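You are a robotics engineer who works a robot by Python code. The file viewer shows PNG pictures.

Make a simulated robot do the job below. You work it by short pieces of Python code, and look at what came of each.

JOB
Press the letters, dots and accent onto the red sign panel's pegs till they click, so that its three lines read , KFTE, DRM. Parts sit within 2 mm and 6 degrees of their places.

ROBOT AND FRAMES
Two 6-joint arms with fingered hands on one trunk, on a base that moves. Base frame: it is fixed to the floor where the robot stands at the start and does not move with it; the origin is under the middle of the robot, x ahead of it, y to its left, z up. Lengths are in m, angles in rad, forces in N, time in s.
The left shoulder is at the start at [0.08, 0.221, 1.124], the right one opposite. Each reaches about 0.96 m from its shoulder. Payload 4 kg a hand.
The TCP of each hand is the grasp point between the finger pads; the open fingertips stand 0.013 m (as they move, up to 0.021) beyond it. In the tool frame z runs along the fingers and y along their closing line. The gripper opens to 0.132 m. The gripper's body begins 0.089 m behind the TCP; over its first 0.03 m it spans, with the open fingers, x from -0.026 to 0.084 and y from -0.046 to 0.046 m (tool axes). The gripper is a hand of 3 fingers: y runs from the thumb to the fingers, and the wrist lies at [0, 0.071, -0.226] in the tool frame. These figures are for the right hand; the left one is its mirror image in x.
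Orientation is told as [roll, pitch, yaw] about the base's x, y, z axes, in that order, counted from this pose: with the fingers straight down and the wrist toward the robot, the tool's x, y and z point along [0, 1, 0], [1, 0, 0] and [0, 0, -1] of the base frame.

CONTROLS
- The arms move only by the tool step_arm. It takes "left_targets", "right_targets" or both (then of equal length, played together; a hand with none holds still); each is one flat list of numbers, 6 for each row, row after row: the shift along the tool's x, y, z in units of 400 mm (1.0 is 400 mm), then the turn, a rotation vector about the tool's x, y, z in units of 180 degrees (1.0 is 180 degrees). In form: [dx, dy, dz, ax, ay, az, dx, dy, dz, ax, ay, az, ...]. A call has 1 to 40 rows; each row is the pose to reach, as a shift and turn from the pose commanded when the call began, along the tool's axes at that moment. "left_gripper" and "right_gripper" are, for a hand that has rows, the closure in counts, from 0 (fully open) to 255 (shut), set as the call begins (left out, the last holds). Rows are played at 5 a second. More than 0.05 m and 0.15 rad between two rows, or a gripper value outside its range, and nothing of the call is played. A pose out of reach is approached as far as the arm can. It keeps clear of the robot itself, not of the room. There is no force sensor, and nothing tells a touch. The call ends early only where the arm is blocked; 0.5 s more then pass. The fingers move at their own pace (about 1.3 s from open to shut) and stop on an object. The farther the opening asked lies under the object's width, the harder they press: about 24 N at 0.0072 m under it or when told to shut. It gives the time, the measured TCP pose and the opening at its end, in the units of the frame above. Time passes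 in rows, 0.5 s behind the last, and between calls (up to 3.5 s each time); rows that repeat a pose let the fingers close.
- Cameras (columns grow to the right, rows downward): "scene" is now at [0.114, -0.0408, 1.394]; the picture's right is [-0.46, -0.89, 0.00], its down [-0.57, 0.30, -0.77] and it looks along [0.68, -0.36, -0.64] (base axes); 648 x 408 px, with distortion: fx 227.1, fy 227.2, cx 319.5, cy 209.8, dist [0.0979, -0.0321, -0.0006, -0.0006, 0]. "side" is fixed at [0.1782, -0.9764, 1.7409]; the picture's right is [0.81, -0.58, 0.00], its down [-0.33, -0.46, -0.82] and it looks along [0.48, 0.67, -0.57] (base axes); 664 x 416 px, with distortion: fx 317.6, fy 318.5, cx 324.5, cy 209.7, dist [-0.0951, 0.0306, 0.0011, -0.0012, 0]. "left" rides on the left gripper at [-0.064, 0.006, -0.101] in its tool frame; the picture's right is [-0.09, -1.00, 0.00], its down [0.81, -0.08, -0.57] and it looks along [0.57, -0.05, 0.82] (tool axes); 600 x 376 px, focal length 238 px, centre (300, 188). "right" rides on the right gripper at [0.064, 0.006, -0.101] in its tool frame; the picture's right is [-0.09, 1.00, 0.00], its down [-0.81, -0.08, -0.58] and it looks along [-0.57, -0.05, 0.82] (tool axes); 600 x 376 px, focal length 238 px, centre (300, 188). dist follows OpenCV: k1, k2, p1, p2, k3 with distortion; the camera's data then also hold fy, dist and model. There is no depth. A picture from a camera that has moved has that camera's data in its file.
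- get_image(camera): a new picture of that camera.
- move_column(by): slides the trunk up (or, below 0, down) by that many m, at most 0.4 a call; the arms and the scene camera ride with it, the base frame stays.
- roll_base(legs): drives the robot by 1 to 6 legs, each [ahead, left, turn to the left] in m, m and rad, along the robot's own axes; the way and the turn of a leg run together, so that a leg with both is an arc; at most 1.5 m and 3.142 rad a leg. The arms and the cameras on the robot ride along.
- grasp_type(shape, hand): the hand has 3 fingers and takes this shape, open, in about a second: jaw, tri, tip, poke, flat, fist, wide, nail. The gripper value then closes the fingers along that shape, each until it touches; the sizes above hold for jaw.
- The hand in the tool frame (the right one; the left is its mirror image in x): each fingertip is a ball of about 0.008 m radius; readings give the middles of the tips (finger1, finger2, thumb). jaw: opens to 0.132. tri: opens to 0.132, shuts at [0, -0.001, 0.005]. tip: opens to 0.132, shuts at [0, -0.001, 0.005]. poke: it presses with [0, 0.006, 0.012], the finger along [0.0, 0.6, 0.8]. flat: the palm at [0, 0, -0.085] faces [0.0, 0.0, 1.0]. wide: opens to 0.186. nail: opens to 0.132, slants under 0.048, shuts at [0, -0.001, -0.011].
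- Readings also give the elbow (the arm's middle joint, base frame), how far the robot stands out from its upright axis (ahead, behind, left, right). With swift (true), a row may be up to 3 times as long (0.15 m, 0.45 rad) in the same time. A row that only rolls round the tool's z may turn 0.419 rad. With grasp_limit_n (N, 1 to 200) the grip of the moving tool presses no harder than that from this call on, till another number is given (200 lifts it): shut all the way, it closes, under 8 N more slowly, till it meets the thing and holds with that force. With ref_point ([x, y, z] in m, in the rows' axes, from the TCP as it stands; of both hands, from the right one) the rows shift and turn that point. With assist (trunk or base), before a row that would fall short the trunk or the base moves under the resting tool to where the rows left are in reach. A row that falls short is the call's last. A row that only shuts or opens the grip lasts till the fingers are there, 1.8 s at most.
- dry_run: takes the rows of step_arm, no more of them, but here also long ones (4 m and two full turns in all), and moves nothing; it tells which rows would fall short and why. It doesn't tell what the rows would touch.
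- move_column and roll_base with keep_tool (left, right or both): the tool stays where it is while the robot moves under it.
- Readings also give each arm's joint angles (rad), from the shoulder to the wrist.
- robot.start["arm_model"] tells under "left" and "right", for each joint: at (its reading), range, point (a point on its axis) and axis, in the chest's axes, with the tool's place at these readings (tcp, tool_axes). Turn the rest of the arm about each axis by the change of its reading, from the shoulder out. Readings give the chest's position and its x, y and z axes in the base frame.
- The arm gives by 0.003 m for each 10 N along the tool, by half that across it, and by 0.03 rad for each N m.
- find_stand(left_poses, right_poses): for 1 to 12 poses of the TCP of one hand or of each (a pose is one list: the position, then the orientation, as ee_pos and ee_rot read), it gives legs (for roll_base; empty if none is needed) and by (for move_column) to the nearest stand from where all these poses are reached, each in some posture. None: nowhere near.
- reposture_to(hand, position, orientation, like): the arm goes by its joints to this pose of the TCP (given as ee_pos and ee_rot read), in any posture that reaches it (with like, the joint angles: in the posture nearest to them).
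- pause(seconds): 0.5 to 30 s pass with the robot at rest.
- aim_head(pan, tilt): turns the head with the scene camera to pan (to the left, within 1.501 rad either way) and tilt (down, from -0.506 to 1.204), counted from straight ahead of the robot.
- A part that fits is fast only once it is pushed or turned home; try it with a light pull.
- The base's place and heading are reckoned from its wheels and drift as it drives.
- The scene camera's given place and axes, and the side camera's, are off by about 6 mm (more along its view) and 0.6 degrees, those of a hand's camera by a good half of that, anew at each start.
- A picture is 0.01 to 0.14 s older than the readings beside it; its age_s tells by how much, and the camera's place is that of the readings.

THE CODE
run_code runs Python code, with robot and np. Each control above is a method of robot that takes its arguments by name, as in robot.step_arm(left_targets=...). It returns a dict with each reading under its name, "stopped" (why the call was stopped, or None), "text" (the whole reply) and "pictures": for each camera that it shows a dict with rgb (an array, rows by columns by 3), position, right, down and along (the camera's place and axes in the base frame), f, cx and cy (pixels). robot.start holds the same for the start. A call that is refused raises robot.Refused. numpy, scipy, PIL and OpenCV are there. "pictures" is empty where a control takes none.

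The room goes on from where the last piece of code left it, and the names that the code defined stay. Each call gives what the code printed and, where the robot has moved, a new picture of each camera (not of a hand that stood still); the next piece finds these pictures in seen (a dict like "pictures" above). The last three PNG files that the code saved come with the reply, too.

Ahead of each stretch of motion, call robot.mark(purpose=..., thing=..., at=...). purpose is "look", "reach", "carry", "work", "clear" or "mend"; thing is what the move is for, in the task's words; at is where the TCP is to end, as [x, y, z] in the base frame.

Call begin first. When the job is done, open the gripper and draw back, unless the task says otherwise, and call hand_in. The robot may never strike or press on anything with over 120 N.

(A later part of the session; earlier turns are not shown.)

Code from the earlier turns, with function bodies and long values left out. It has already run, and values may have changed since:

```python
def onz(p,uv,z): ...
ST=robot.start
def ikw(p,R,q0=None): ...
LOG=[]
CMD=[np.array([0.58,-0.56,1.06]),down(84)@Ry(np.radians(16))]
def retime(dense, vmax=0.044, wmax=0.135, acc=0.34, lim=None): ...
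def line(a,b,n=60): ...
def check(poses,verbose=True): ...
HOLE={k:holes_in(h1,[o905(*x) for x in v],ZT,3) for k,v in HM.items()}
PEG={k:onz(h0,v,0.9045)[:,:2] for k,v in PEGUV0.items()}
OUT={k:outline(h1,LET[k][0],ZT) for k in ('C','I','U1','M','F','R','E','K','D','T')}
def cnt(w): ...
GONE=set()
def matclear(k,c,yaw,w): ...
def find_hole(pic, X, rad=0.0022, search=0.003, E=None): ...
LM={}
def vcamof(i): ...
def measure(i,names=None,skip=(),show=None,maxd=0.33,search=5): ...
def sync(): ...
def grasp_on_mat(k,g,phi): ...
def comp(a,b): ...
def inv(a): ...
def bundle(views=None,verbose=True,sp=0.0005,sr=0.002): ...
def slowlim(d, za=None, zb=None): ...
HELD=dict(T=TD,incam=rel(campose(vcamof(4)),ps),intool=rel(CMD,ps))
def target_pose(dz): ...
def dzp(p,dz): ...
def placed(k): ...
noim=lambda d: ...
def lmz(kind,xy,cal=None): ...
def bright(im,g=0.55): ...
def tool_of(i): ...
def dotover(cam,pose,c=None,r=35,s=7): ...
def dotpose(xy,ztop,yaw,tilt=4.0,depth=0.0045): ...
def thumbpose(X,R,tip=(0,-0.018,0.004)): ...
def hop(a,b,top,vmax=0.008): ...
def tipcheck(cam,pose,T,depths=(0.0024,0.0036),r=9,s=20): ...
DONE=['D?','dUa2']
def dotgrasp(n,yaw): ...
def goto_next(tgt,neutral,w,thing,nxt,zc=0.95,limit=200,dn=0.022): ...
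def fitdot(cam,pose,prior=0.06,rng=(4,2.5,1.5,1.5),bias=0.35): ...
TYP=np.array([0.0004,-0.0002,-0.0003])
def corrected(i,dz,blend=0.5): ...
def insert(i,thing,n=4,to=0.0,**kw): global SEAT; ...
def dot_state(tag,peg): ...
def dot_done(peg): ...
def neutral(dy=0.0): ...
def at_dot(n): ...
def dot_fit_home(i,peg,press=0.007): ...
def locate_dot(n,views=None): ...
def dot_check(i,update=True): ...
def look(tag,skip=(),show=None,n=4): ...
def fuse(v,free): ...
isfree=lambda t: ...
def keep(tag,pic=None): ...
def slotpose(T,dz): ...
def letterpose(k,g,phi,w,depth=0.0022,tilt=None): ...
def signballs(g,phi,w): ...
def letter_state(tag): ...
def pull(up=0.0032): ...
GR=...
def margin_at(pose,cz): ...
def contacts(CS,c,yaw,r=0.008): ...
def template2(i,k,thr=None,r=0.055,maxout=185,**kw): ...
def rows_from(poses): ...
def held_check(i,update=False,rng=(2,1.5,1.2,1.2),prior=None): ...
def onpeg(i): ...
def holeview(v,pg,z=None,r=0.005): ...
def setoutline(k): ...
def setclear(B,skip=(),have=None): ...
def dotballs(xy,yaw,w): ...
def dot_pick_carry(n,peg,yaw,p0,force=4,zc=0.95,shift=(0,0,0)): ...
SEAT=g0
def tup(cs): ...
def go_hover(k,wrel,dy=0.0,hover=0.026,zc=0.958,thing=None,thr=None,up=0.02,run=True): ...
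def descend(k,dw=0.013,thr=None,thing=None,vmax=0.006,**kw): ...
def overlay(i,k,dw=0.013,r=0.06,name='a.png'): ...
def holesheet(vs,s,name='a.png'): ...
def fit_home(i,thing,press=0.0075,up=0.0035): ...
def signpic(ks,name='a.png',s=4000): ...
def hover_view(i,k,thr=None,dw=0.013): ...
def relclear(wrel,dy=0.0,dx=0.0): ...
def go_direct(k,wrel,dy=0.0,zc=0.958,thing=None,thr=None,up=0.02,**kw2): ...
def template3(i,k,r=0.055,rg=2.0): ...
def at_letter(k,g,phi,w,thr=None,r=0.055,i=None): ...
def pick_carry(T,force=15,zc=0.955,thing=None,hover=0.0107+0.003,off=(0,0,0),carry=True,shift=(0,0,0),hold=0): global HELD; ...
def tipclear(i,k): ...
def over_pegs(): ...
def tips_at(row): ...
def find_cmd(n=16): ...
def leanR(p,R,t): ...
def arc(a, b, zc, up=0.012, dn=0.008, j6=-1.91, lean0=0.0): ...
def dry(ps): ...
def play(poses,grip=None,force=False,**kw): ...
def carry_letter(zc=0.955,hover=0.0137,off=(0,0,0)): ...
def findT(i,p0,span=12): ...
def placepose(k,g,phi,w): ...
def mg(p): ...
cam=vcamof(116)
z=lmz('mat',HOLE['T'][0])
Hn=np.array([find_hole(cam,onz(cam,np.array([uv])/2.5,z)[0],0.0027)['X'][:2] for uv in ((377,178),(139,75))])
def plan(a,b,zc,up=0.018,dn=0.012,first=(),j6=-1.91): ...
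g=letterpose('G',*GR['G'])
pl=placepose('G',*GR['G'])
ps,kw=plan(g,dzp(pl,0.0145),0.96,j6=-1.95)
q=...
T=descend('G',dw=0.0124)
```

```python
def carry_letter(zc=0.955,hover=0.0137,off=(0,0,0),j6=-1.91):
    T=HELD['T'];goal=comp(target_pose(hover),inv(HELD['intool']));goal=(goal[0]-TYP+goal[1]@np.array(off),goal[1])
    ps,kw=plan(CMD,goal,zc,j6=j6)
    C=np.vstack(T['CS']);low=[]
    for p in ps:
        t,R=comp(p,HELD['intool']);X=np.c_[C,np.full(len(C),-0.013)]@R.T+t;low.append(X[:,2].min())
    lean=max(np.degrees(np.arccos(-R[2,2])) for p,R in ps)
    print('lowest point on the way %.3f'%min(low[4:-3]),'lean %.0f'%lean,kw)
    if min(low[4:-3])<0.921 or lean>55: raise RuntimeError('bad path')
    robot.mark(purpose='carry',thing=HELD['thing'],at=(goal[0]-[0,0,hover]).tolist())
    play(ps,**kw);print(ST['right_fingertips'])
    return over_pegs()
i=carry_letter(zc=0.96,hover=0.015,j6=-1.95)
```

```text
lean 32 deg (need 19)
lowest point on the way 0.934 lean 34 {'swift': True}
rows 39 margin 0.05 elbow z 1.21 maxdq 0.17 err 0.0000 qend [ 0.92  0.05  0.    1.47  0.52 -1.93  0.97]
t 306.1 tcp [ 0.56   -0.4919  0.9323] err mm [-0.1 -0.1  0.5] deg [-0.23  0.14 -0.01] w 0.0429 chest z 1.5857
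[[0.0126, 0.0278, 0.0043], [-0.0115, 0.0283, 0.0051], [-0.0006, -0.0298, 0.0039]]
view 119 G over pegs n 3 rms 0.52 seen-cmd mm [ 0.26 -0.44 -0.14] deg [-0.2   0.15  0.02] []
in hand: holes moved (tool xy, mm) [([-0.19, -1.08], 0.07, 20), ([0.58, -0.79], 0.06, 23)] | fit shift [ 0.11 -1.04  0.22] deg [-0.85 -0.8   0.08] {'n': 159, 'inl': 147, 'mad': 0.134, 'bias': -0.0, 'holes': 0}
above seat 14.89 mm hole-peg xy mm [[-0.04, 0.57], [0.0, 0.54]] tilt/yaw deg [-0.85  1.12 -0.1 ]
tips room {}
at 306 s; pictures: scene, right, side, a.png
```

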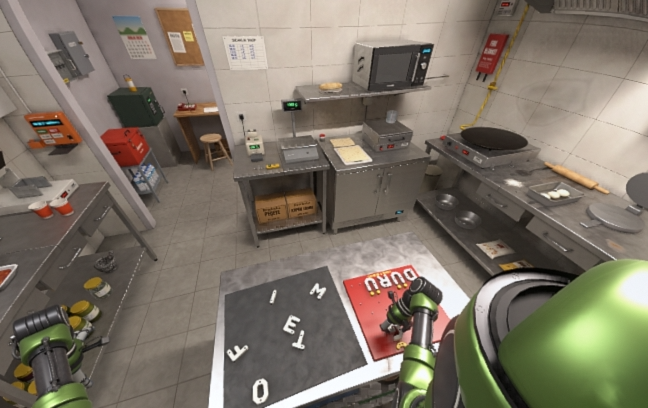

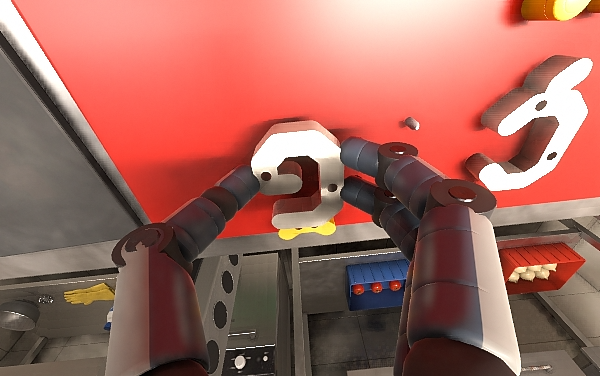

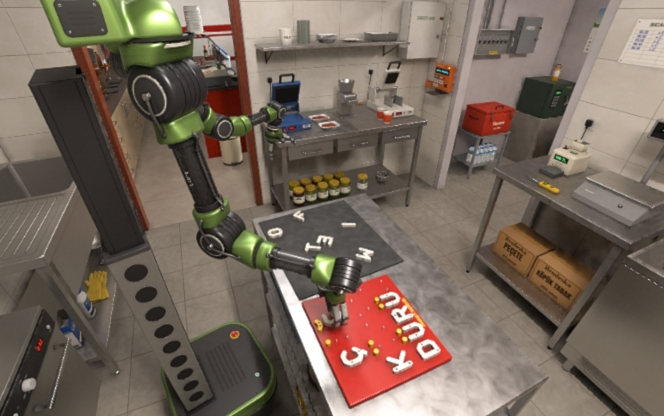

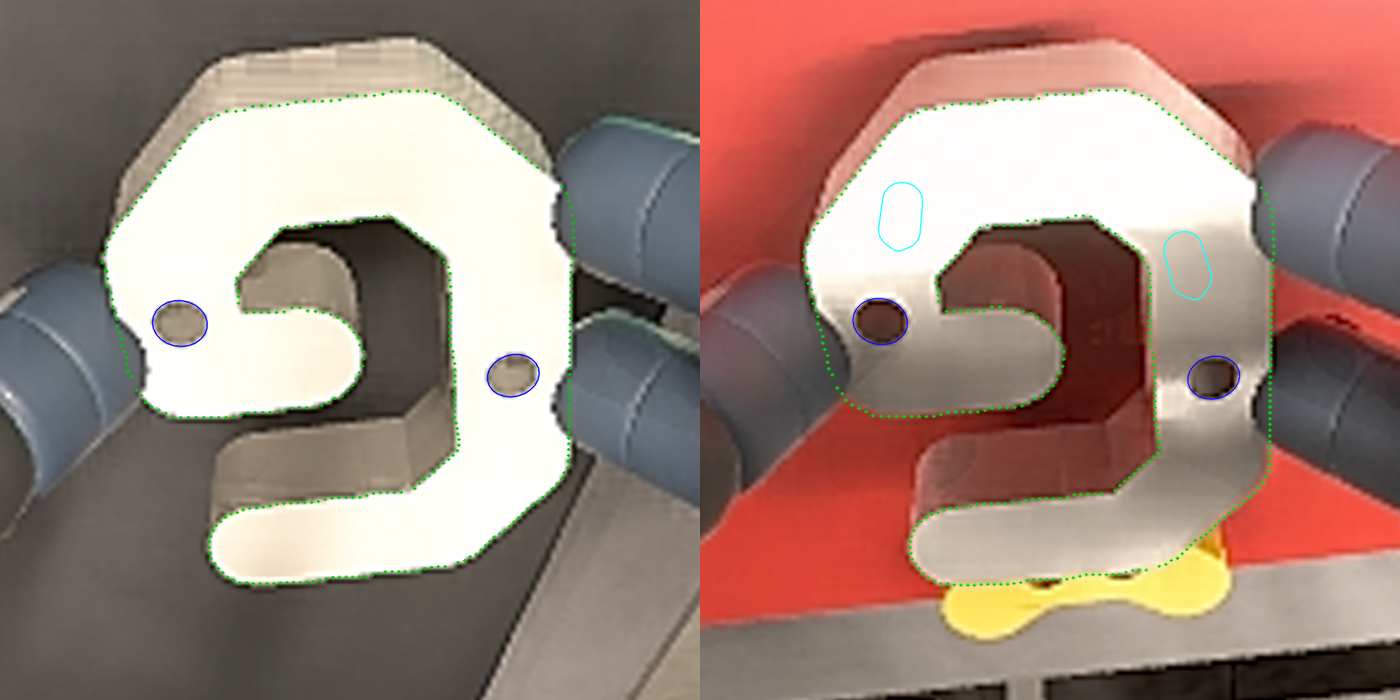

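```python
j=fit_home(i,'letter G');print(ST['right_fingertips'])
```

```text
rows 5 margin 0.08 elbow z 1.21 maxdq 0.03 err 0.0000 qend [ 0.93  0.06  0.    1.42  0.53 -1.89  0.93]
t 307.5 tcp [ 0.5604 -0.4928  0.9178] err mm [ 0.6 -0.2  0.4] deg [-0.1   0.15 -0.01] w 0.0429 chest z 1.5857
lag 0.4 mm
rows 2 margin 0.12 elbow z 1.21 maxdq 0.02 err 0.0000 qend [ 0.93  0.06  0.    1.39  0.53 -1.87  0.92]
t 308.2 tcp [ 0.5601 -0.4923  0.9169] err mm [0.3 0.3 7.3] deg [-0.04  0.14 -0.01] w 0.0428 chest z 1.5871
view 120 G pressed n 5 rms 0.23 seen-cmd mm [0.48 0.2  7.19] deg [-0.02  0.04 -0.05] []
in hand: holes moved (tool xy, mm) [([-0.9, 0.3], 0.06, 18), ([-0.71, 0.22], 0.06, 23)] | fit shift [-0.21  0.38 -0.74] deg [-0.21  0.06 -0.2 ] {'n': 166, 'inl': 155, 'mad': 0.126, 'bias': 0.04, 'holes': 0}
above seat 0.65 mm hole-peg xy mm [[-0.06, 0.19], [-0.13, 0.24]] tilt/yaw deg [-0.05 -0.11  0.14]
   hand -0.31 hole tops [np.float64(0.64), np.float64(0.65)]
   hole heights from pegs (h, side) [(1.03, -0.29), (1.07, -0.25)]
rows 3 margin 0.11 elbow z 1.22 maxdq 0.01 err 0.0000 qend [ 0.93  0.06  0.    1.42  0.53 -1.9   0.93]
t 309.1 tcp [ 0.5607 -0.493   0.9183] err mm [ 0.9 -0.4 -1.9] deg [ 0.14  0.15 -0.01] w 0.0426 chest z 1.5857
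view 121 G pulled n 5 rms 0.17 seen-cmd mm [ 0.43  0.09 -2.46] deg [ 0.06  0.23 -0.08] []
in hand: holes moved (tool xy, mm) [([0.79, -0.37], 0.06, 25), ([0.73, 0.06], 0.07, 23)] | fit shift [ 0.   -0.26  1.22] deg [ 0.19 -0.15  0.26] {'n': 174, 'inl': 164, 'mad': 0.129, 'bias': 0.04, 'holes': 0}
above seat 0.47 mm hole-peg xy mm [[-0.22, 0.42], [-0.13, 0.37]] tilt/yaw deg [ 0.25  0.17 -0.15]
   hand 0.73 hole tops [np.float64(0.43), np.float64(0.51)]
   hole heights from pegs (h, side) [(0.88, -0.2), (1.0, -0.3)]
[[0.0126, 0.0278, 0.0043], [-0.0123, 0.0294, 0.0051], [0.0004, -0.0294, 0.0034]]
at 309 s; pictures: scene, right, side, a.png
```

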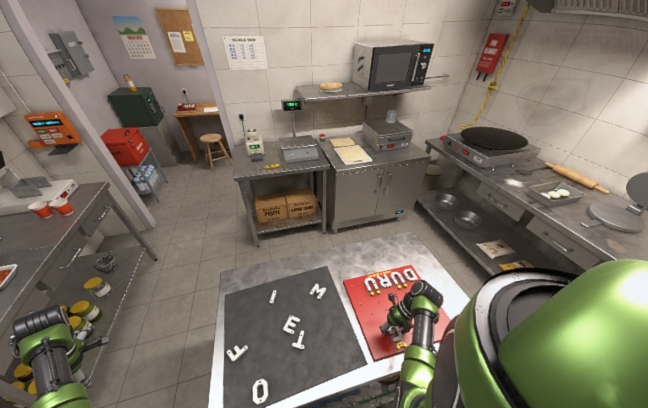

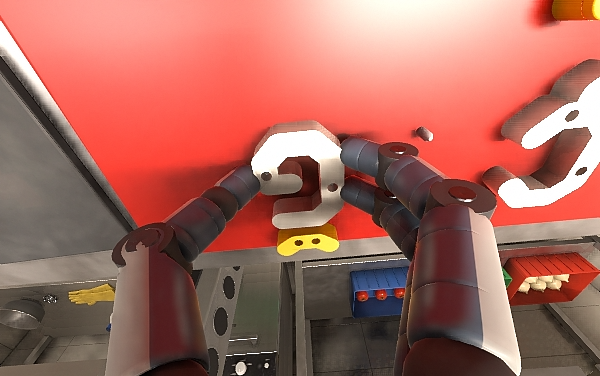

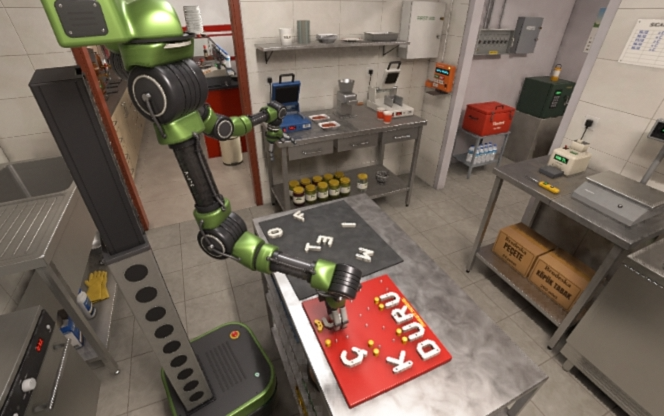

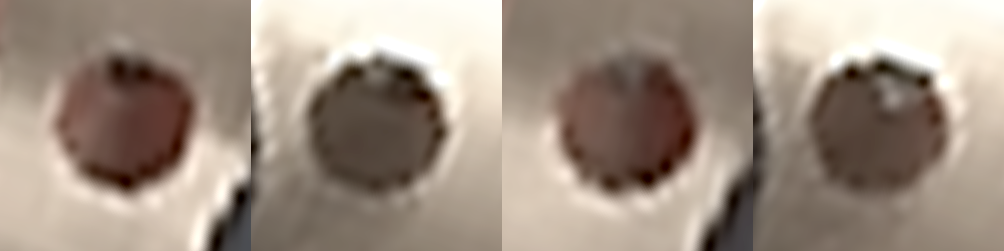

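```python
placed('G');DONE.append('G')
GR['E']=((137,-13.5),-0.5,0.061)
c,yaw=grasp_on_mat('E',*GR['E'][:2]);print(yaw,tup(contacts(OUT['E'],c,yaw)))
def go_direct(k,wrel,dy=0.0,zc=0.958,thing=None,thr=None,up=0.02,j6=-1.91,**kw2):
    g=letterpose(k,*GR[k],**kw2);c,yaw=grasp_on_mat(k,*GR[k][:2]);mc=matclear(k,c,yaw,wrel);print({a:float(b) for a,b in mc.items()});relclear(wrel,dy)
    if mc and min(mc.values())<2.5: raise RuntimeError('no room')
    nt=neutral(dy);ps,kw=plan(nt,g,zc,up=up,dn=0.024,first=[nt],j6=j6)
    lean=max(np.degrees(np.arccos(-R[2,2])) for p,R in ps);print('lean',lean)
    if not check(ps) or lean>55: raise RuntimeError('path')
    robot.mark(purpose='reach',thing=thing or 'letter '+k[0],at=g[0].tolist())
    play(ps,grip=cnt(wrel),grasp_limit_n=200,**kw)
    return at_letter(k,*GR[k],thr=thr)
T=go_direct('E',0.073,zc=0.95,up=0.016,j6=-1.95)
```

```text
-50.63739801914114 [(30.1, -14.0), (30.6, 7.0), (-30.4, -9.0)]
{'E': 5.9}
release room {'G': [13.6, 13.5, 14.3]}
lean 5 deg (need 2)
lean 6.662887802251404
rows 17 margin 0.06 elbow z 1.21 maxdq 0.15 err 0.0000 qend [-0.07  0.43  0.    0.87  0.53 -1.71  0.91]
rows 17 margin 0.06 elbow z 1.21 maxdq 0.15 err 0.0000 qend [-0.07  0.43  0.    0.87  0.53 -1.71  0.91]
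t 313.0 tcp [ 0.7734 -0.1517  0.9035] err mm [ 0.7  0.6 -0.4] deg [-0.23  0.19 -0.19] w 0.0717 chest z 1.5845
view 122 at_E n 5 rms 0.30 seen-cmd mm [ 0.5  -0.05 -0.61] deg [-0.15  0.18 -0.16] []
grasp centre in tool [-1.7 -0.7] yaw err 0.2 edge pts 405
contacts [(30.1, 0.0), (30.1, 4.0), (-30.7, 3.0)]
at 313 s; pictures: scene, right, side, a.png
```

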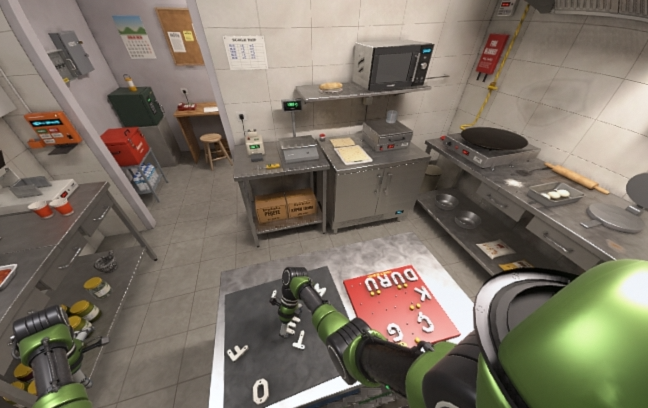

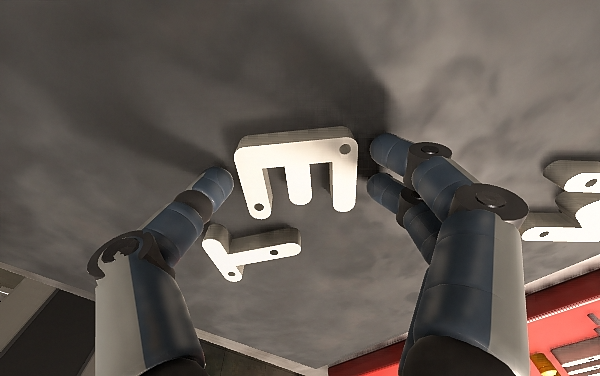

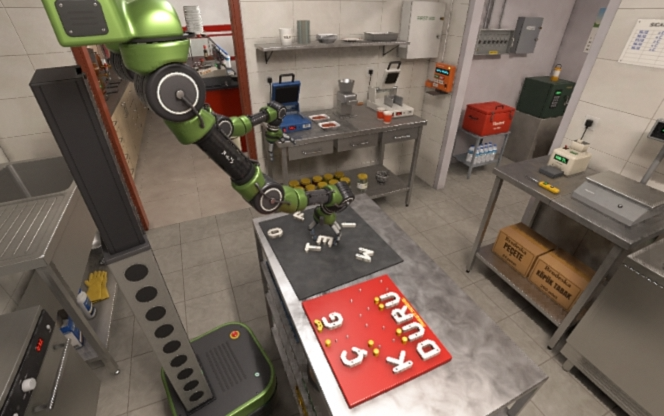

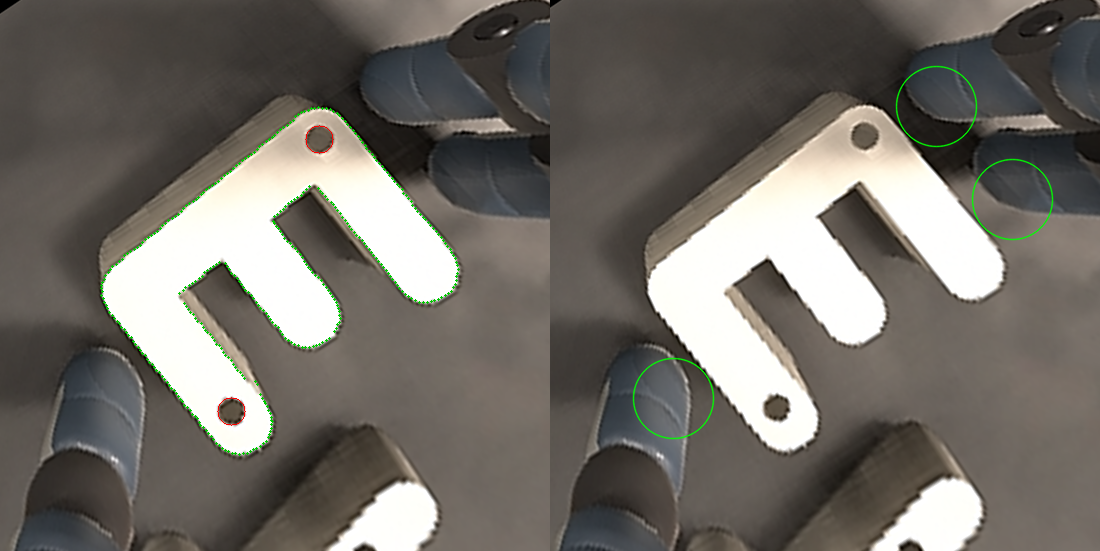

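```python
i=pick_carry(T,force=15,zc=0.95,hover=0.0145)
```

```text
rows 1 margin 0.29 elbow z 1.26 maxdq 0.01 err 0.0000 qend [-0.06  0.42  0.    0.88  0.53 -1.71  0.91]
t 315.0 tcp [ 0.7734 -0.1518  0.9035] err mm [ 0.7  0.5 -0.4] deg [-0.19  0.14 -0.19] w 0.0555 chest z 1.5845
[[0.0124, 0.0361, 0.0047], [-0.0119, 0.0351, 0.0048], [-0.0001, -0.036, 0.0028]]
view 123 E gripped n 3 rms 0.18 seen-cmd mm [ 0.52  0.17 -0.8 ] deg [-0.11  0.1  -0.14] []
moved [-0.17  0.97 -0.2 ] [ 0.45 -0.01 -0.01] {'n': 355, 'inl': 334, 'mad': 0.144, 'bias': -0.02, 'holes': 2, 'herr': [[-0.17, 0.03], [0.05, -0.0]]}
lowest point on the way 0.934 lean 2 {}
rows 24 margin 0.18 elbow z 1.21 maxdq 0.11 err 0.0000 qend [ 0.58 -0.01  0.    1.54  0.28 -0.92  2.69]
t 320.4 tcp [ 0.6815 -0.4563  0.932 ] err mm [ 0.8 -1.4  1. ] deg [-0.13  0.31  0.22] w 0.0555 chest z 1.5861
[[0.0124, 0.0361, 0.0047], [-0.0119, 0.0351, 0.0048], [-0.0001, -0.036, 0.0028]]
view 124 E over pegs n 4 rms 0.27 seen-cmd mm [ 0.15 -0.78  0.71] deg [-0.14  0.24  0.24] []
in hand: holes moved (tool xy, mm) [([0.09, 0.09], 0.06, 32), ([0.15, -0.01], 0.08, 32)] | fit shift [0.11 0.02 0.12] deg [0.18 0.17 0.08] {'n': 356, 'inl': 322, 'mad': 0.185, 'bias': -0.03, 'holes': 2}
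above seat 15.41 mm hole-peg xy mm [[-0.29, -0.85], [-0.35, -0.69]] tilt/yaw deg [-0.35  0.11  0.17]
tips room {}
at 320 s; pictures: scene, right, side, a.png
```

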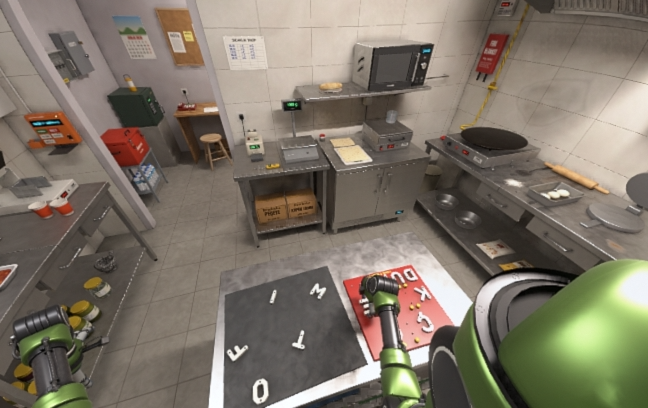

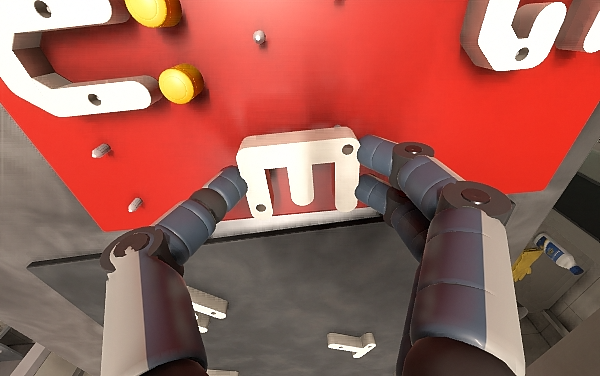

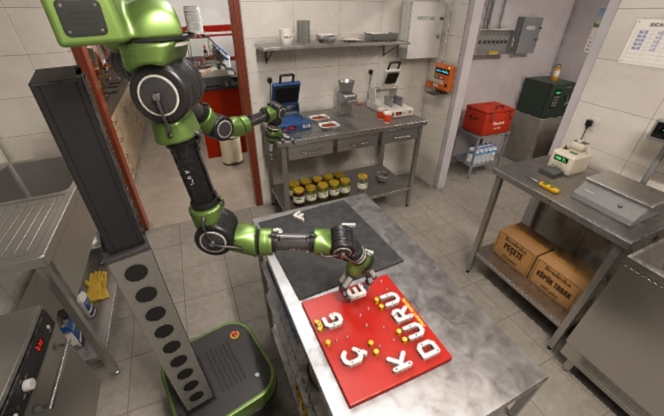

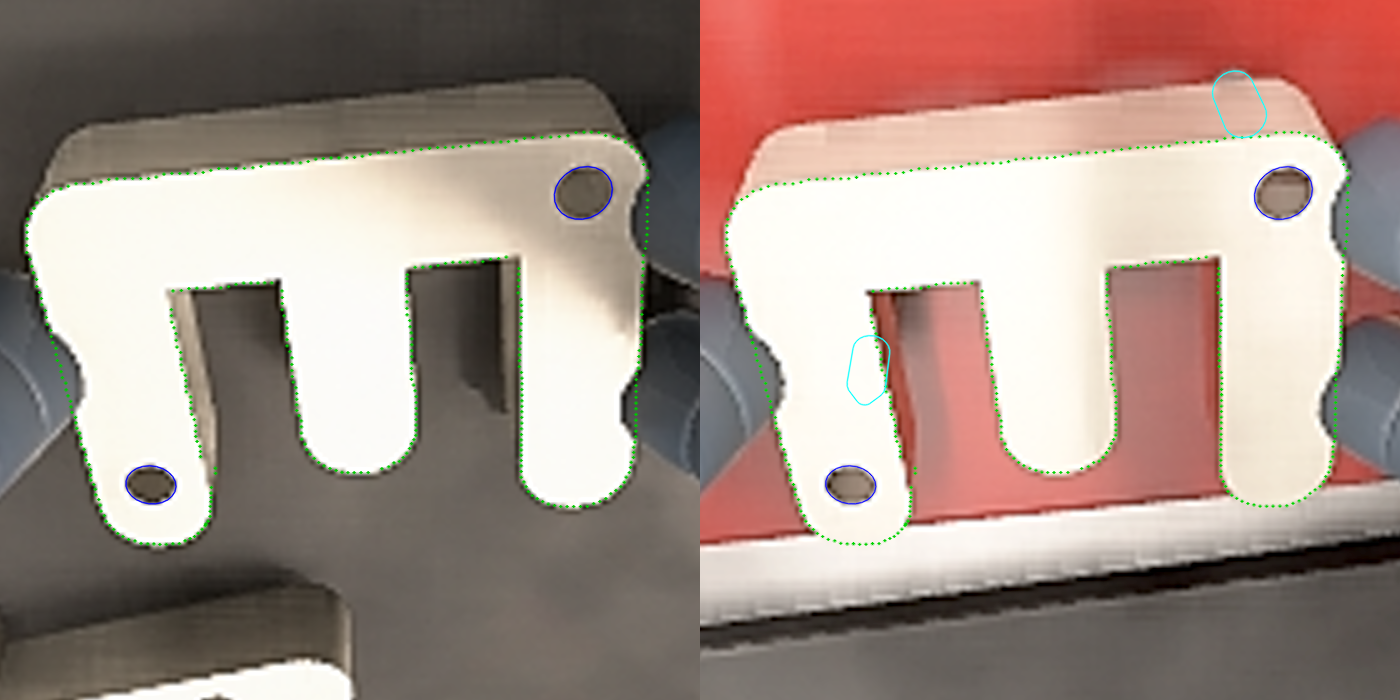

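```python
j=fit_home(i,'letter E');print(ST['right_fingertips'])
```

```text
rows 5 margin 0.31 elbow z 1.21 maxdq 0.02 err 0.0000 qend [ 0.58  0.    0.    1.48  0.29 -0.88  2.68]
t 321.7 tcp [ 0.6812 -0.4554  0.918 ] err mm [ 0.4 -0.9  1.6] deg [ 0.05  0.18 -0.09] w 0.0552 chest z 1.5862
lag 1.6 mm
rows 2 margin 0.33 elbow z 1.21 maxdq 0.03 err 0.0000 qend [ 0.58  0.01  0.    1.45  0.29 -0.85  2.67]
t 322.5 tcp [ 0.6817 -0.4547  0.9163] err mm [ 0.9 -0.2  7.7] deg [-0.23 -0.29 -0.2 ] w 0.0552 chest z 1.5863
view 125 E pressed n 5 rms 0.21 seen-cmd mm [ 0.69 -0.61  7.77] deg [-0.32 -0.31 -0.1 ] []
in hand: holes moved (tool xy, mm) [([-0.37, 0.53], 0.07, 32), ([-0.47, 0.24], 0.1, 32)] | fit shift [-0.02  0.42 -0.57] deg [-0.35 -0.08 -0.04] {'n': 376, 'inl': 365, 'mad': 0.112, 'bias': -0.04, 'holes': 2}
above seat 0.64 mm hole-peg xy mm [[0.06, 0.13], [0.16, -0.15]] tilt/yaw deg [-0.02 -0.24 -0.3 ]
   hand 0.27 hole tops [np.float64(0.54), np.float64(0.75)]
   hole heights from pegs (h, side) [(0.76, 0.01), (0.77, -0.21)]
rows 3 margin 0.32 elbow z 1.21 maxdq 0.02 err 0.0000 qend [ 0.58  0.01  0.    1.48  0.29 -0.88  2.68]
t 323.8 tcp [ 0.6817 -0.4557  0.9203] err mm [ 0.9 -1.2  0.4] deg [-0.07  0.15 -0.2 ] w 0.0555 chest z 1.5851
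view 126 E pulled n 5 rms 0.17 seen-cmd mm [ 0.21 -0.81  0.67] deg [-0.13  0.14 -0.04] []
in hand: holes moved (tool xy, mm) [([0.13, -0.93], 0.06, 32), ([0.72, -0.68], 0.07, 32)] | fit shift [ 0.02 -0.94  0.46] deg [-0.71  0.22 -0.04] {'n': 376, 'inl': 343, 'mad': 0.168, 'bias': -0.03, 'holes': 2}
above seat 4.33 mm hole-peg xy mm [[0.2, -0.32], [0.26, -0.49]] tilt/yaw deg [ 0.12  0.96 -0.19]
   hand 4.44 hole tops [np.float64(4.76), np.float64(3.9)]
   hole heights from pegs (h, side) [(4.03, -0.3), (3.66, -0.7)]
[[0.0124, 0.0361, 0.0047], [-0.0119, 0.0351, 0.0048], [-0.0001, -0.0359, 0.0038]]
at 324 s; pictures: scene, right, side, a.png
```

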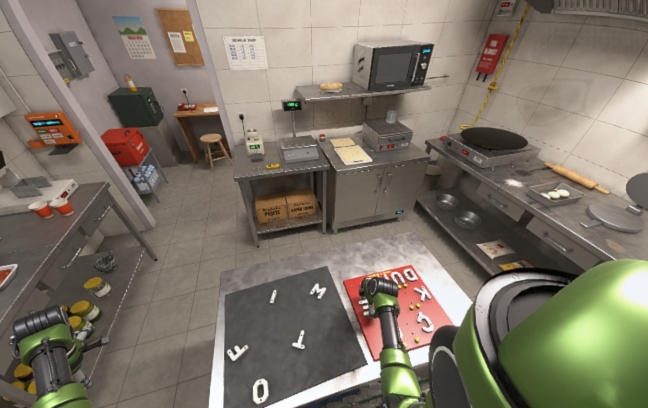

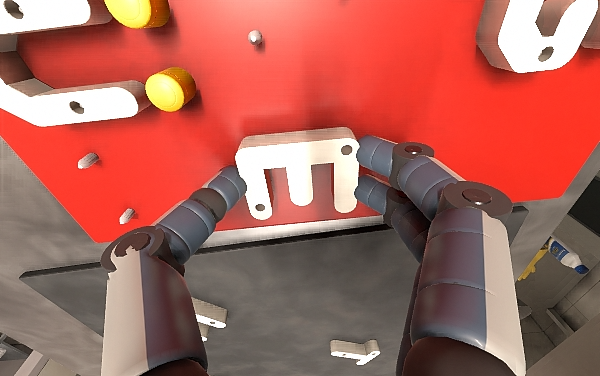

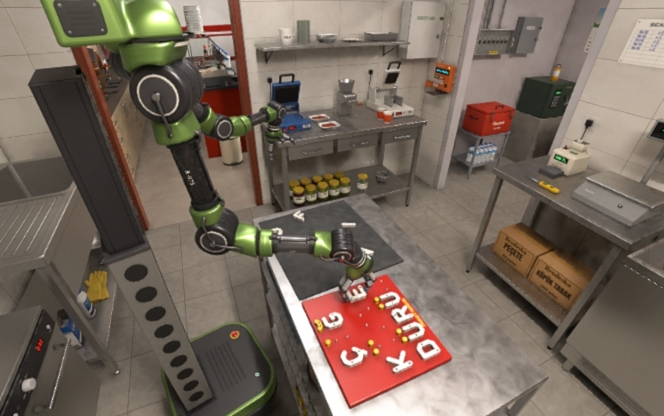

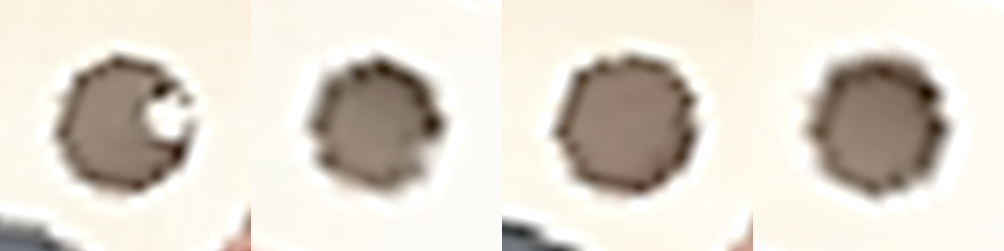

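```python
def repress(j,thing,press=0.009,up=0.0032,clear=0.0165):
    global SEAT
    i0=max(n for n,v in enumerate(LOG) if v['tag'].endswith('over pegs'))
    robot.mark(purpose='mend',thing=thing,at=dzp(SEAT,clear)[0].tolist())
    play(retime(line(CMD,dzp(SEAT,clear)),vmax=0.006,acc=0.8))
    i=over_pegs()
    return fit_home(i,thing,press=press,up=up)
j=repress(j,'letter E');print(ST['right_fingertips'])
```

```text
rows 4 margin 0.31 elbow z 1.21 maxdq 0.02 err 0.0000 qend [ 0.58 -0.    0.    1.54  0.28 -0.93  2.69]
t 324.9 tcp [ 0.6815 -0.4543  0.9324] err mm [ 0.7  0.2 -0.2] deg [-0.07  0.15 -0.2 ] w 0.0555 chest z 1.5851
view 127 E over pegs n 4 rms 0.30 seen-cmd mm [ 0.09 -0.38 -0.39] deg [-0.04  0.17 -0.07] []
in hand: holes moved (tool xy, mm) [([0.05, 0.03], 0.06, 32), ([0.03, -0.02], 0.1, 32)] | fit shift [-0.01 -0.01  0.05] deg [-0.03 -0.15  0.09] {'n': 355, 'inl': 321, 'mad': 0.183, 'bias': -0.02, 'holes': 2}
above seat 15.94 mm hole-peg xy mm [[0.08, 0.23], [0.17, -0.06]] tilt/yaw deg [ 0.35  0.99 -0.31]
tips room {}
rows 5 margin 0.33 elbow z 1.21 maxdq 0.03 err 0.0000 qend [ 0.59 -0.01  0.    1.49  0.3  -0.86  2.66]
t 326.3 tcp [ 0.6804 -0.4539  0.9164] err mm [ 0.1  0.7 -0.5] deg [-0.1   0.22  0.07] w 0.0554 chest z 1.5851
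lag -0.5 mm
rows 2 margin 0.35 elbow z 1.21 maxdq 0.03 err 0.0000 qend [ 0.59 -0.    0.    1.46  0.31 -0.84  2.65]
t 327.1 tcp [ 0.6811 -0.4545  0.9167] err mm [0.8 0.1 9.1] deg [-0.4  -0.3   0.01] w 0.0554 chest z 1.5862
view 128 E pressed n 5 rms 0.39 seen-cmd mm [ 0.27 -0.27  8.7 ] deg [-0.49 -0.21  0.11] []
in hand: holes moved (tool xy, mm) [([-0.37, 0.26], 0.11, 32), ([-0.55, -0.14], 0.14, 32)] | fit shift [ 0.02  0.05 -0.69] deg [-0.27 -0.24 -0.02] {'n': 381, 'inl': 348, 'mad': 0.157, 'bias': -0.01, 'holes': 2}
above seat 0.71 mm hole-peg xy mm [[0.07, -0.16], [-0.0, 0.03]] tilt/yaw deg [-0.15 -0.17  0.2 ]
   hand -0.30 hole tops [np.float64(0.65), np.float64(0.76)]
   hole heights from pegs (h, side) [(0.48, 0.1), (0.87, 0.07)]
rows 3 margin 0.34 elbow z 1.21 maxdq 0.02 err 0.0000 qend [ 0.58 -0.    0.    1.49  0.3  -0.87  2.66]
t 328.1 tcp [ 0.6807 -0.4558  0.9179] err mm [ 0.4 -1.2 -1.6] deg [-0.16  0.23  0.07] w 0.0554 chest z 1.5867
view 129 E pulled n 5 rms 0.28 seen-cmd mm [ 0.29 -0.37 -2.3 ] deg [-0.12  0.32  0.13] []
in hand: holes moved (tool xy, mm) [([0.43, -0.17], 0.07, 32), ([0.53, 0.15], 0.09, 32)] | fit shift [-0.04 -0.05  0.75] deg [0.37 0.36 0.03] {'n': 375, 'inl': 341, 'mad': 0.17, 'bias': -0.02, 'holes': 2}
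above seat 0.86 mm hole-peg xy mm [[0.08, -0.21], [0.02, -0.04]] tilt/yaw deg [-0.21  0.09  0.18]
   hand 0.60 hole tops [np.float64(0.93), np.float64(0.78)]
   hole heights from pegs (h, side) [(0.51, -0.02), (0.85, -0.05)]
[[0.0124, 0.0361, 0.0047], [-0.0121, 0.0363, 0.0053], [0.0001, -0.0375, 0.0045]]
at 328 s; pictures: scene, right, side, a.png
```

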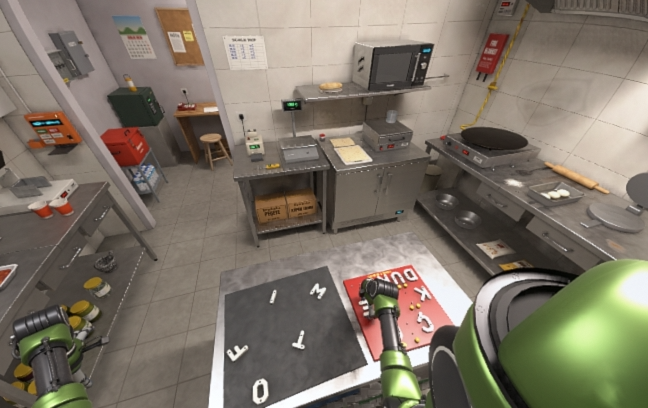

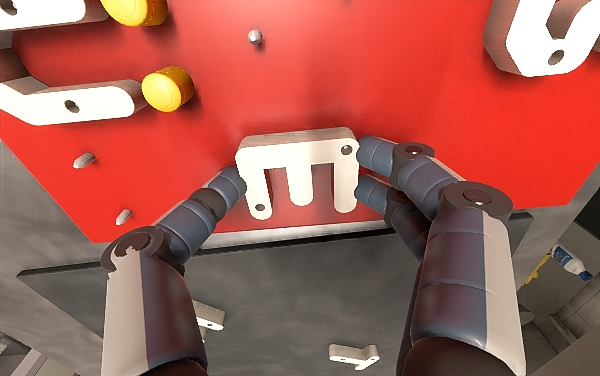

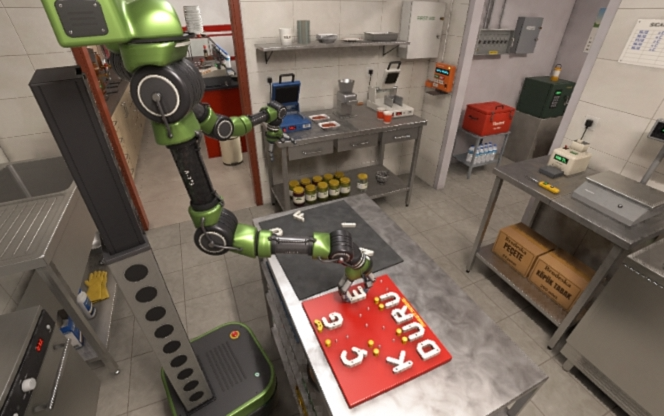

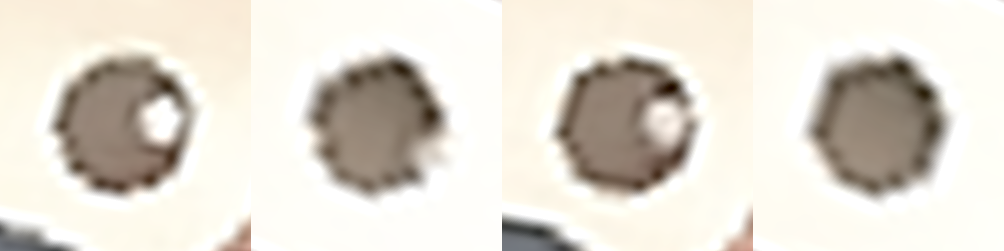

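```python
placed('E');DONE.append('E')
relclear(0.068)
go_hover('T',0.068,hover=0.024,zc=0.95,up=0.018)
```

```text
release room {'E': [4.2, 3.8, 3.6]}
rows 15 margin 0.32 elbow z 1.21 maxdq 0.08 err 0.0000 qend [-0.08 -0.01  0.    1.54  0.46 -1.1   2.26]
rows 15 margin 0.32 elbow z 1.21 maxdq 0.08 err 0.0000 qend [-0.08 -0.01  0.    1.54  0.46 -1.1   2.26]
t 331.5 tcp [ 0.7127 -0.1666  0.9288] err mm [0.5 0.  0.9] deg [-0.2   0.03 -0.25] w 0.0669 chest z 1.5854
view 130 over T n 2 rms 0.28 seen-cmd mm [-0.08  0.38  0.66] deg [-0.13  0.04 -0.24] []
contacts [(6.5, -1.0), (6.3, -3.0), (-6.6, 3.0)] {'T': 3.7}
at 332 s; pictures: scene, right, side, a.png
```

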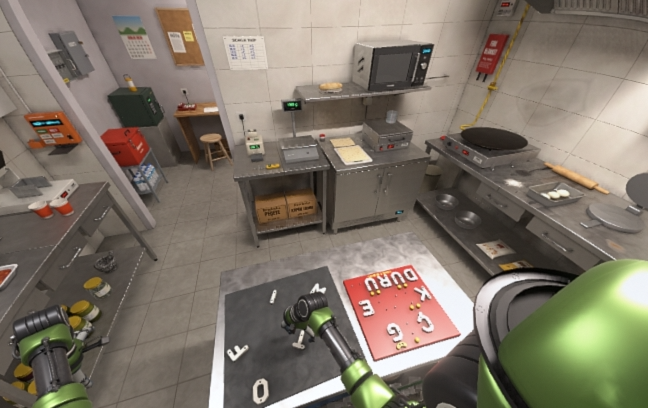

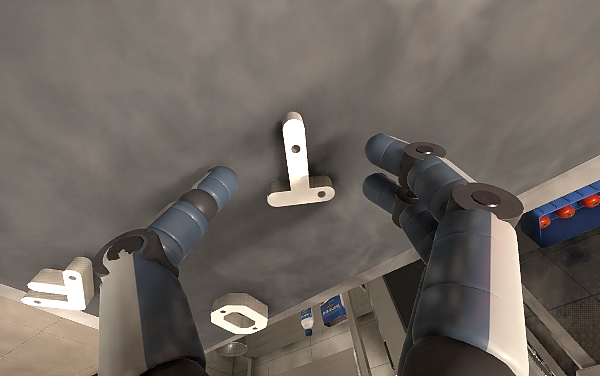

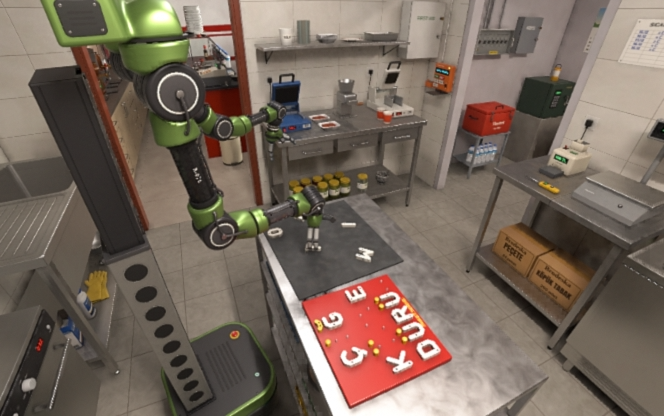

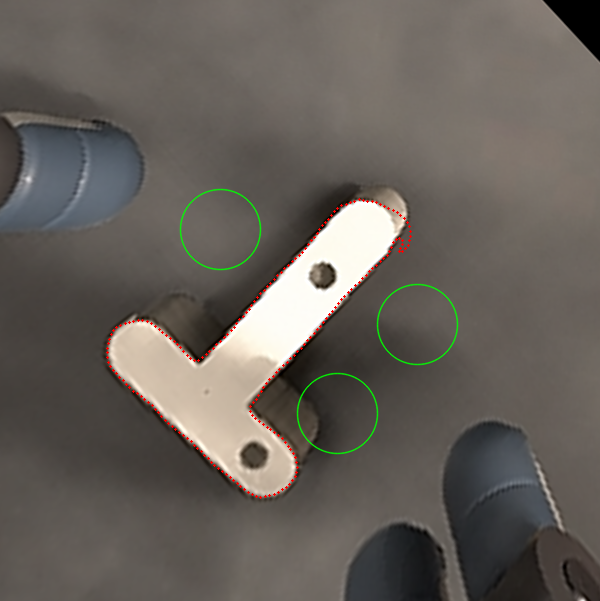

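```python
GR['T']=((71,-17.4),89.5,0.0125)
T=descend('T',dw=0.013,depth=0.0016)
```

```text
rows 7 margin 0.74 elbow z 1.21 maxdq 0.02 err 0.0000 qend [-0.08 -0.    0.    1.46  0.48 -1.04  2.23]
t 333.3 tcp [ 0.7116 -0.1668  0.9039] err mm [-0.1 -0.6 -0.6] deg [-0.12 -0.05 -0.27] w 0.0261 chest z 1.5854
view 131 at_T n 2 rms 0.38 seen-cmd mm [ 0.07 -0.12  0.47] deg [-0.03 -0.03 -0.27] []
grasp centre in tool [-1.5 -0.1] yaw err 0.2 edge pts 235
contacts [(6.4, 0.0), (6.3, 0.0), (-6.3, -11.0)]
at 333 s; pictures: scene, right, side, a.png
```

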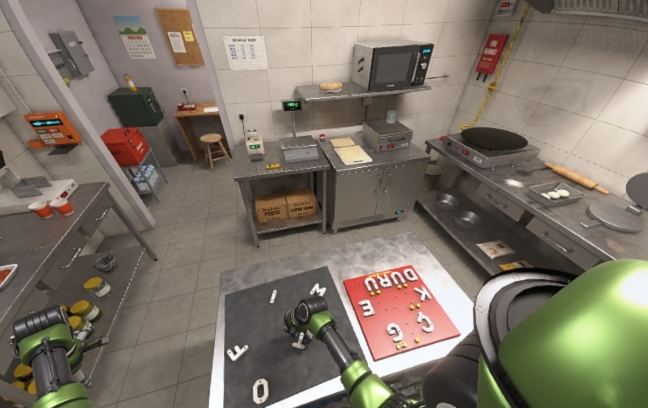

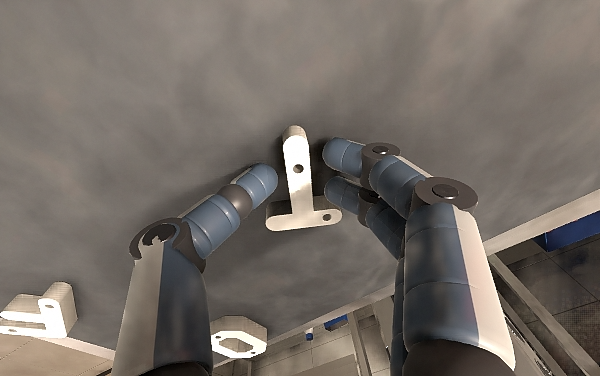

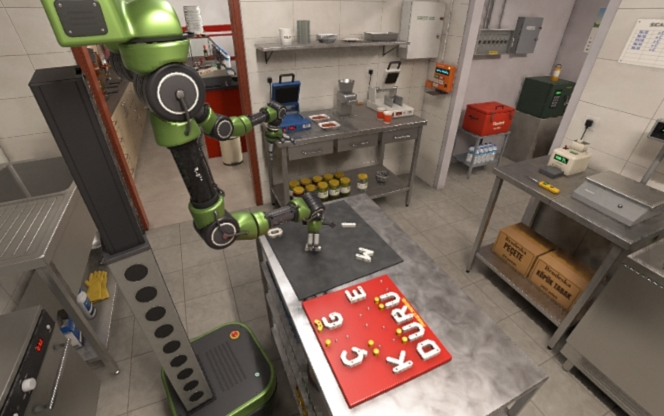

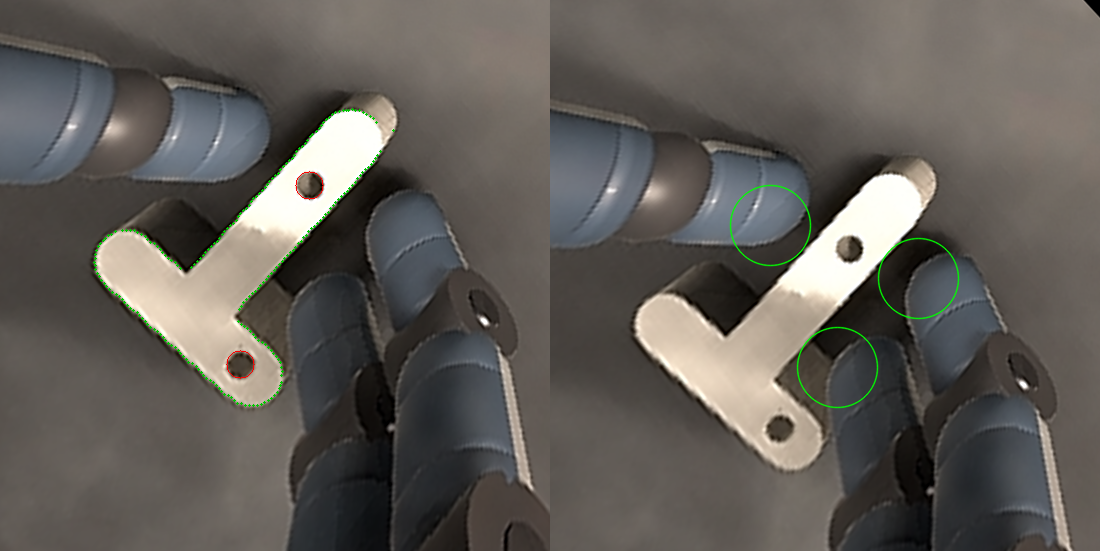

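```python
pick_carry(T,force=12,carry=False)
```

```text
rows 1 margin 0.78 elbow z 1.21 maxdq 0.01 err 0.0000 qend [-0.08 -0.    0.    1.46  0.48 -1.04  2.23]
t 334.8 tcp [ 0.7115 -0.1669  0.9035] err mm [-0.2 -0.7 -1. ] deg [-0.2   0.03 -0.27] w 0.0112 chest z 1.5854
[[0.0114, 0.0124, 0.0053], [-0.0126, 0.0135, 0.0053], [-0.0003, -0.0121, 0.0028]]
view 132 T gripped n 0 rms 0.00 seen-cmd mm [-0.03 -0.37 -0.03] deg [-0.11  0.01 -0.29] []
moved [ 0.56  1.76 -0.89] [ 1.53  0.82 -1.87] {'n': 183, 'inl': 173, 'mad': 0.119, 'bias': -0.04, 'holes': 2, 'herr': [[-0.07, 0.01], [0.0, -0.01]]}
at 335 s; pictures: scene, right, side, a.png
```

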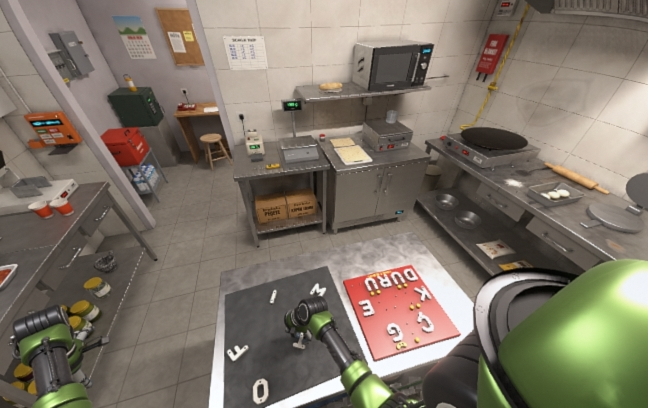

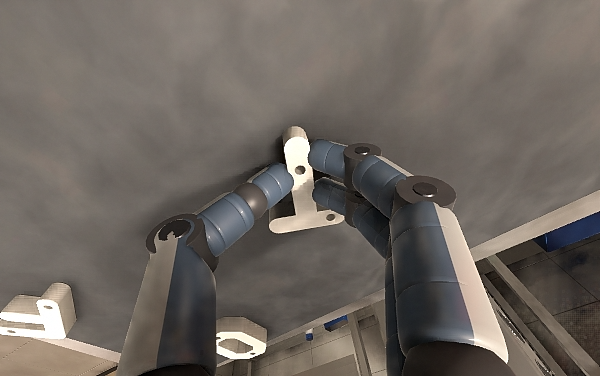

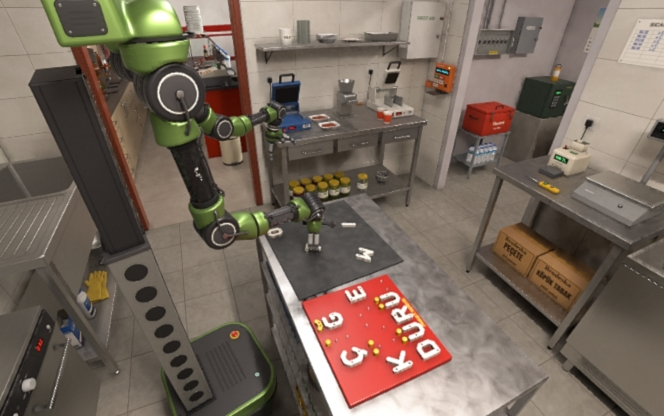

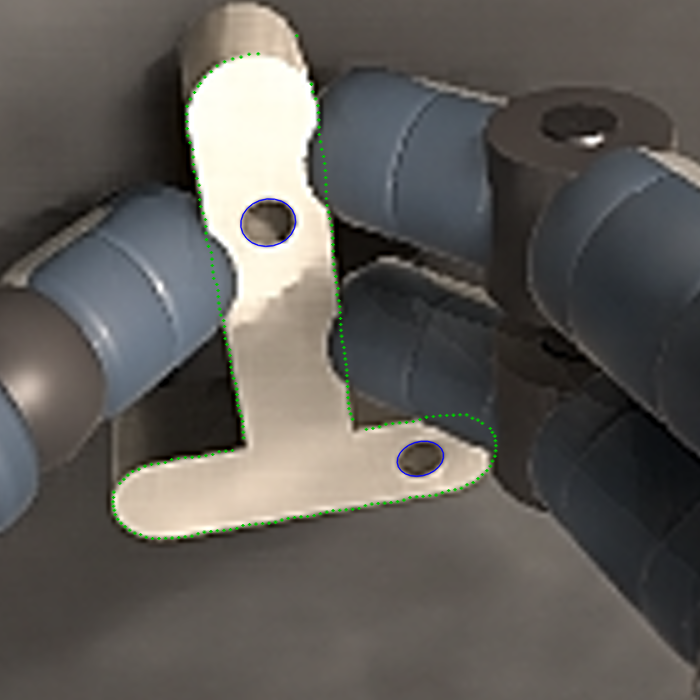

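```python
i=carry_letter(zc=0.952,hover=0.0155)
```

```text
lowest point on the way 0.935 lean 6 {}
rows 15 margin 0.22 elbow z 1.21 maxdq 0.15 err 0.0000 qend [ 0.74  0.3   0.    1.16  0.52 -1.74  1.11]
t 338.9 tcp [ 0.6719 -0.5189  0.9322] err mm [-0.3 -1.4 -0.1] deg [ 0.16  0.25 -0.01] w 0.0099 chest z 1.5865
[[0.0114, 0.0124, 0.0053], [-0.0126, 0.0135, 0.0053], [-0.0003, -0.0121, 0.0028]]
view 133 T over pegs n 5 rms 0.52 seen-cmd mm [ 0.   -0.7   0.05] deg [0.21 0.2  0.15] []
in hand: holes moved (tool xy, mm) [([0.3, -0.05], 0.09, 32), ([0.43, -0.08], 0.09, 28)] | fit shift [ 0.14 -0.1   0.31] deg [-0.34 -0.45 -0.  ] {'n': 134, 'inl': 127, 'mad': 0.122, 'bias': 0.05, 'holes': 2}
above seat 15.55 mm hole-peg xy mm [[-0.38, -0.53], [-0.39, -0.47]] tilt/yaw deg [-0.    0.72  0.1 ]
tips room {}
at 339 s; pictures: scene, right, side, a.png
```

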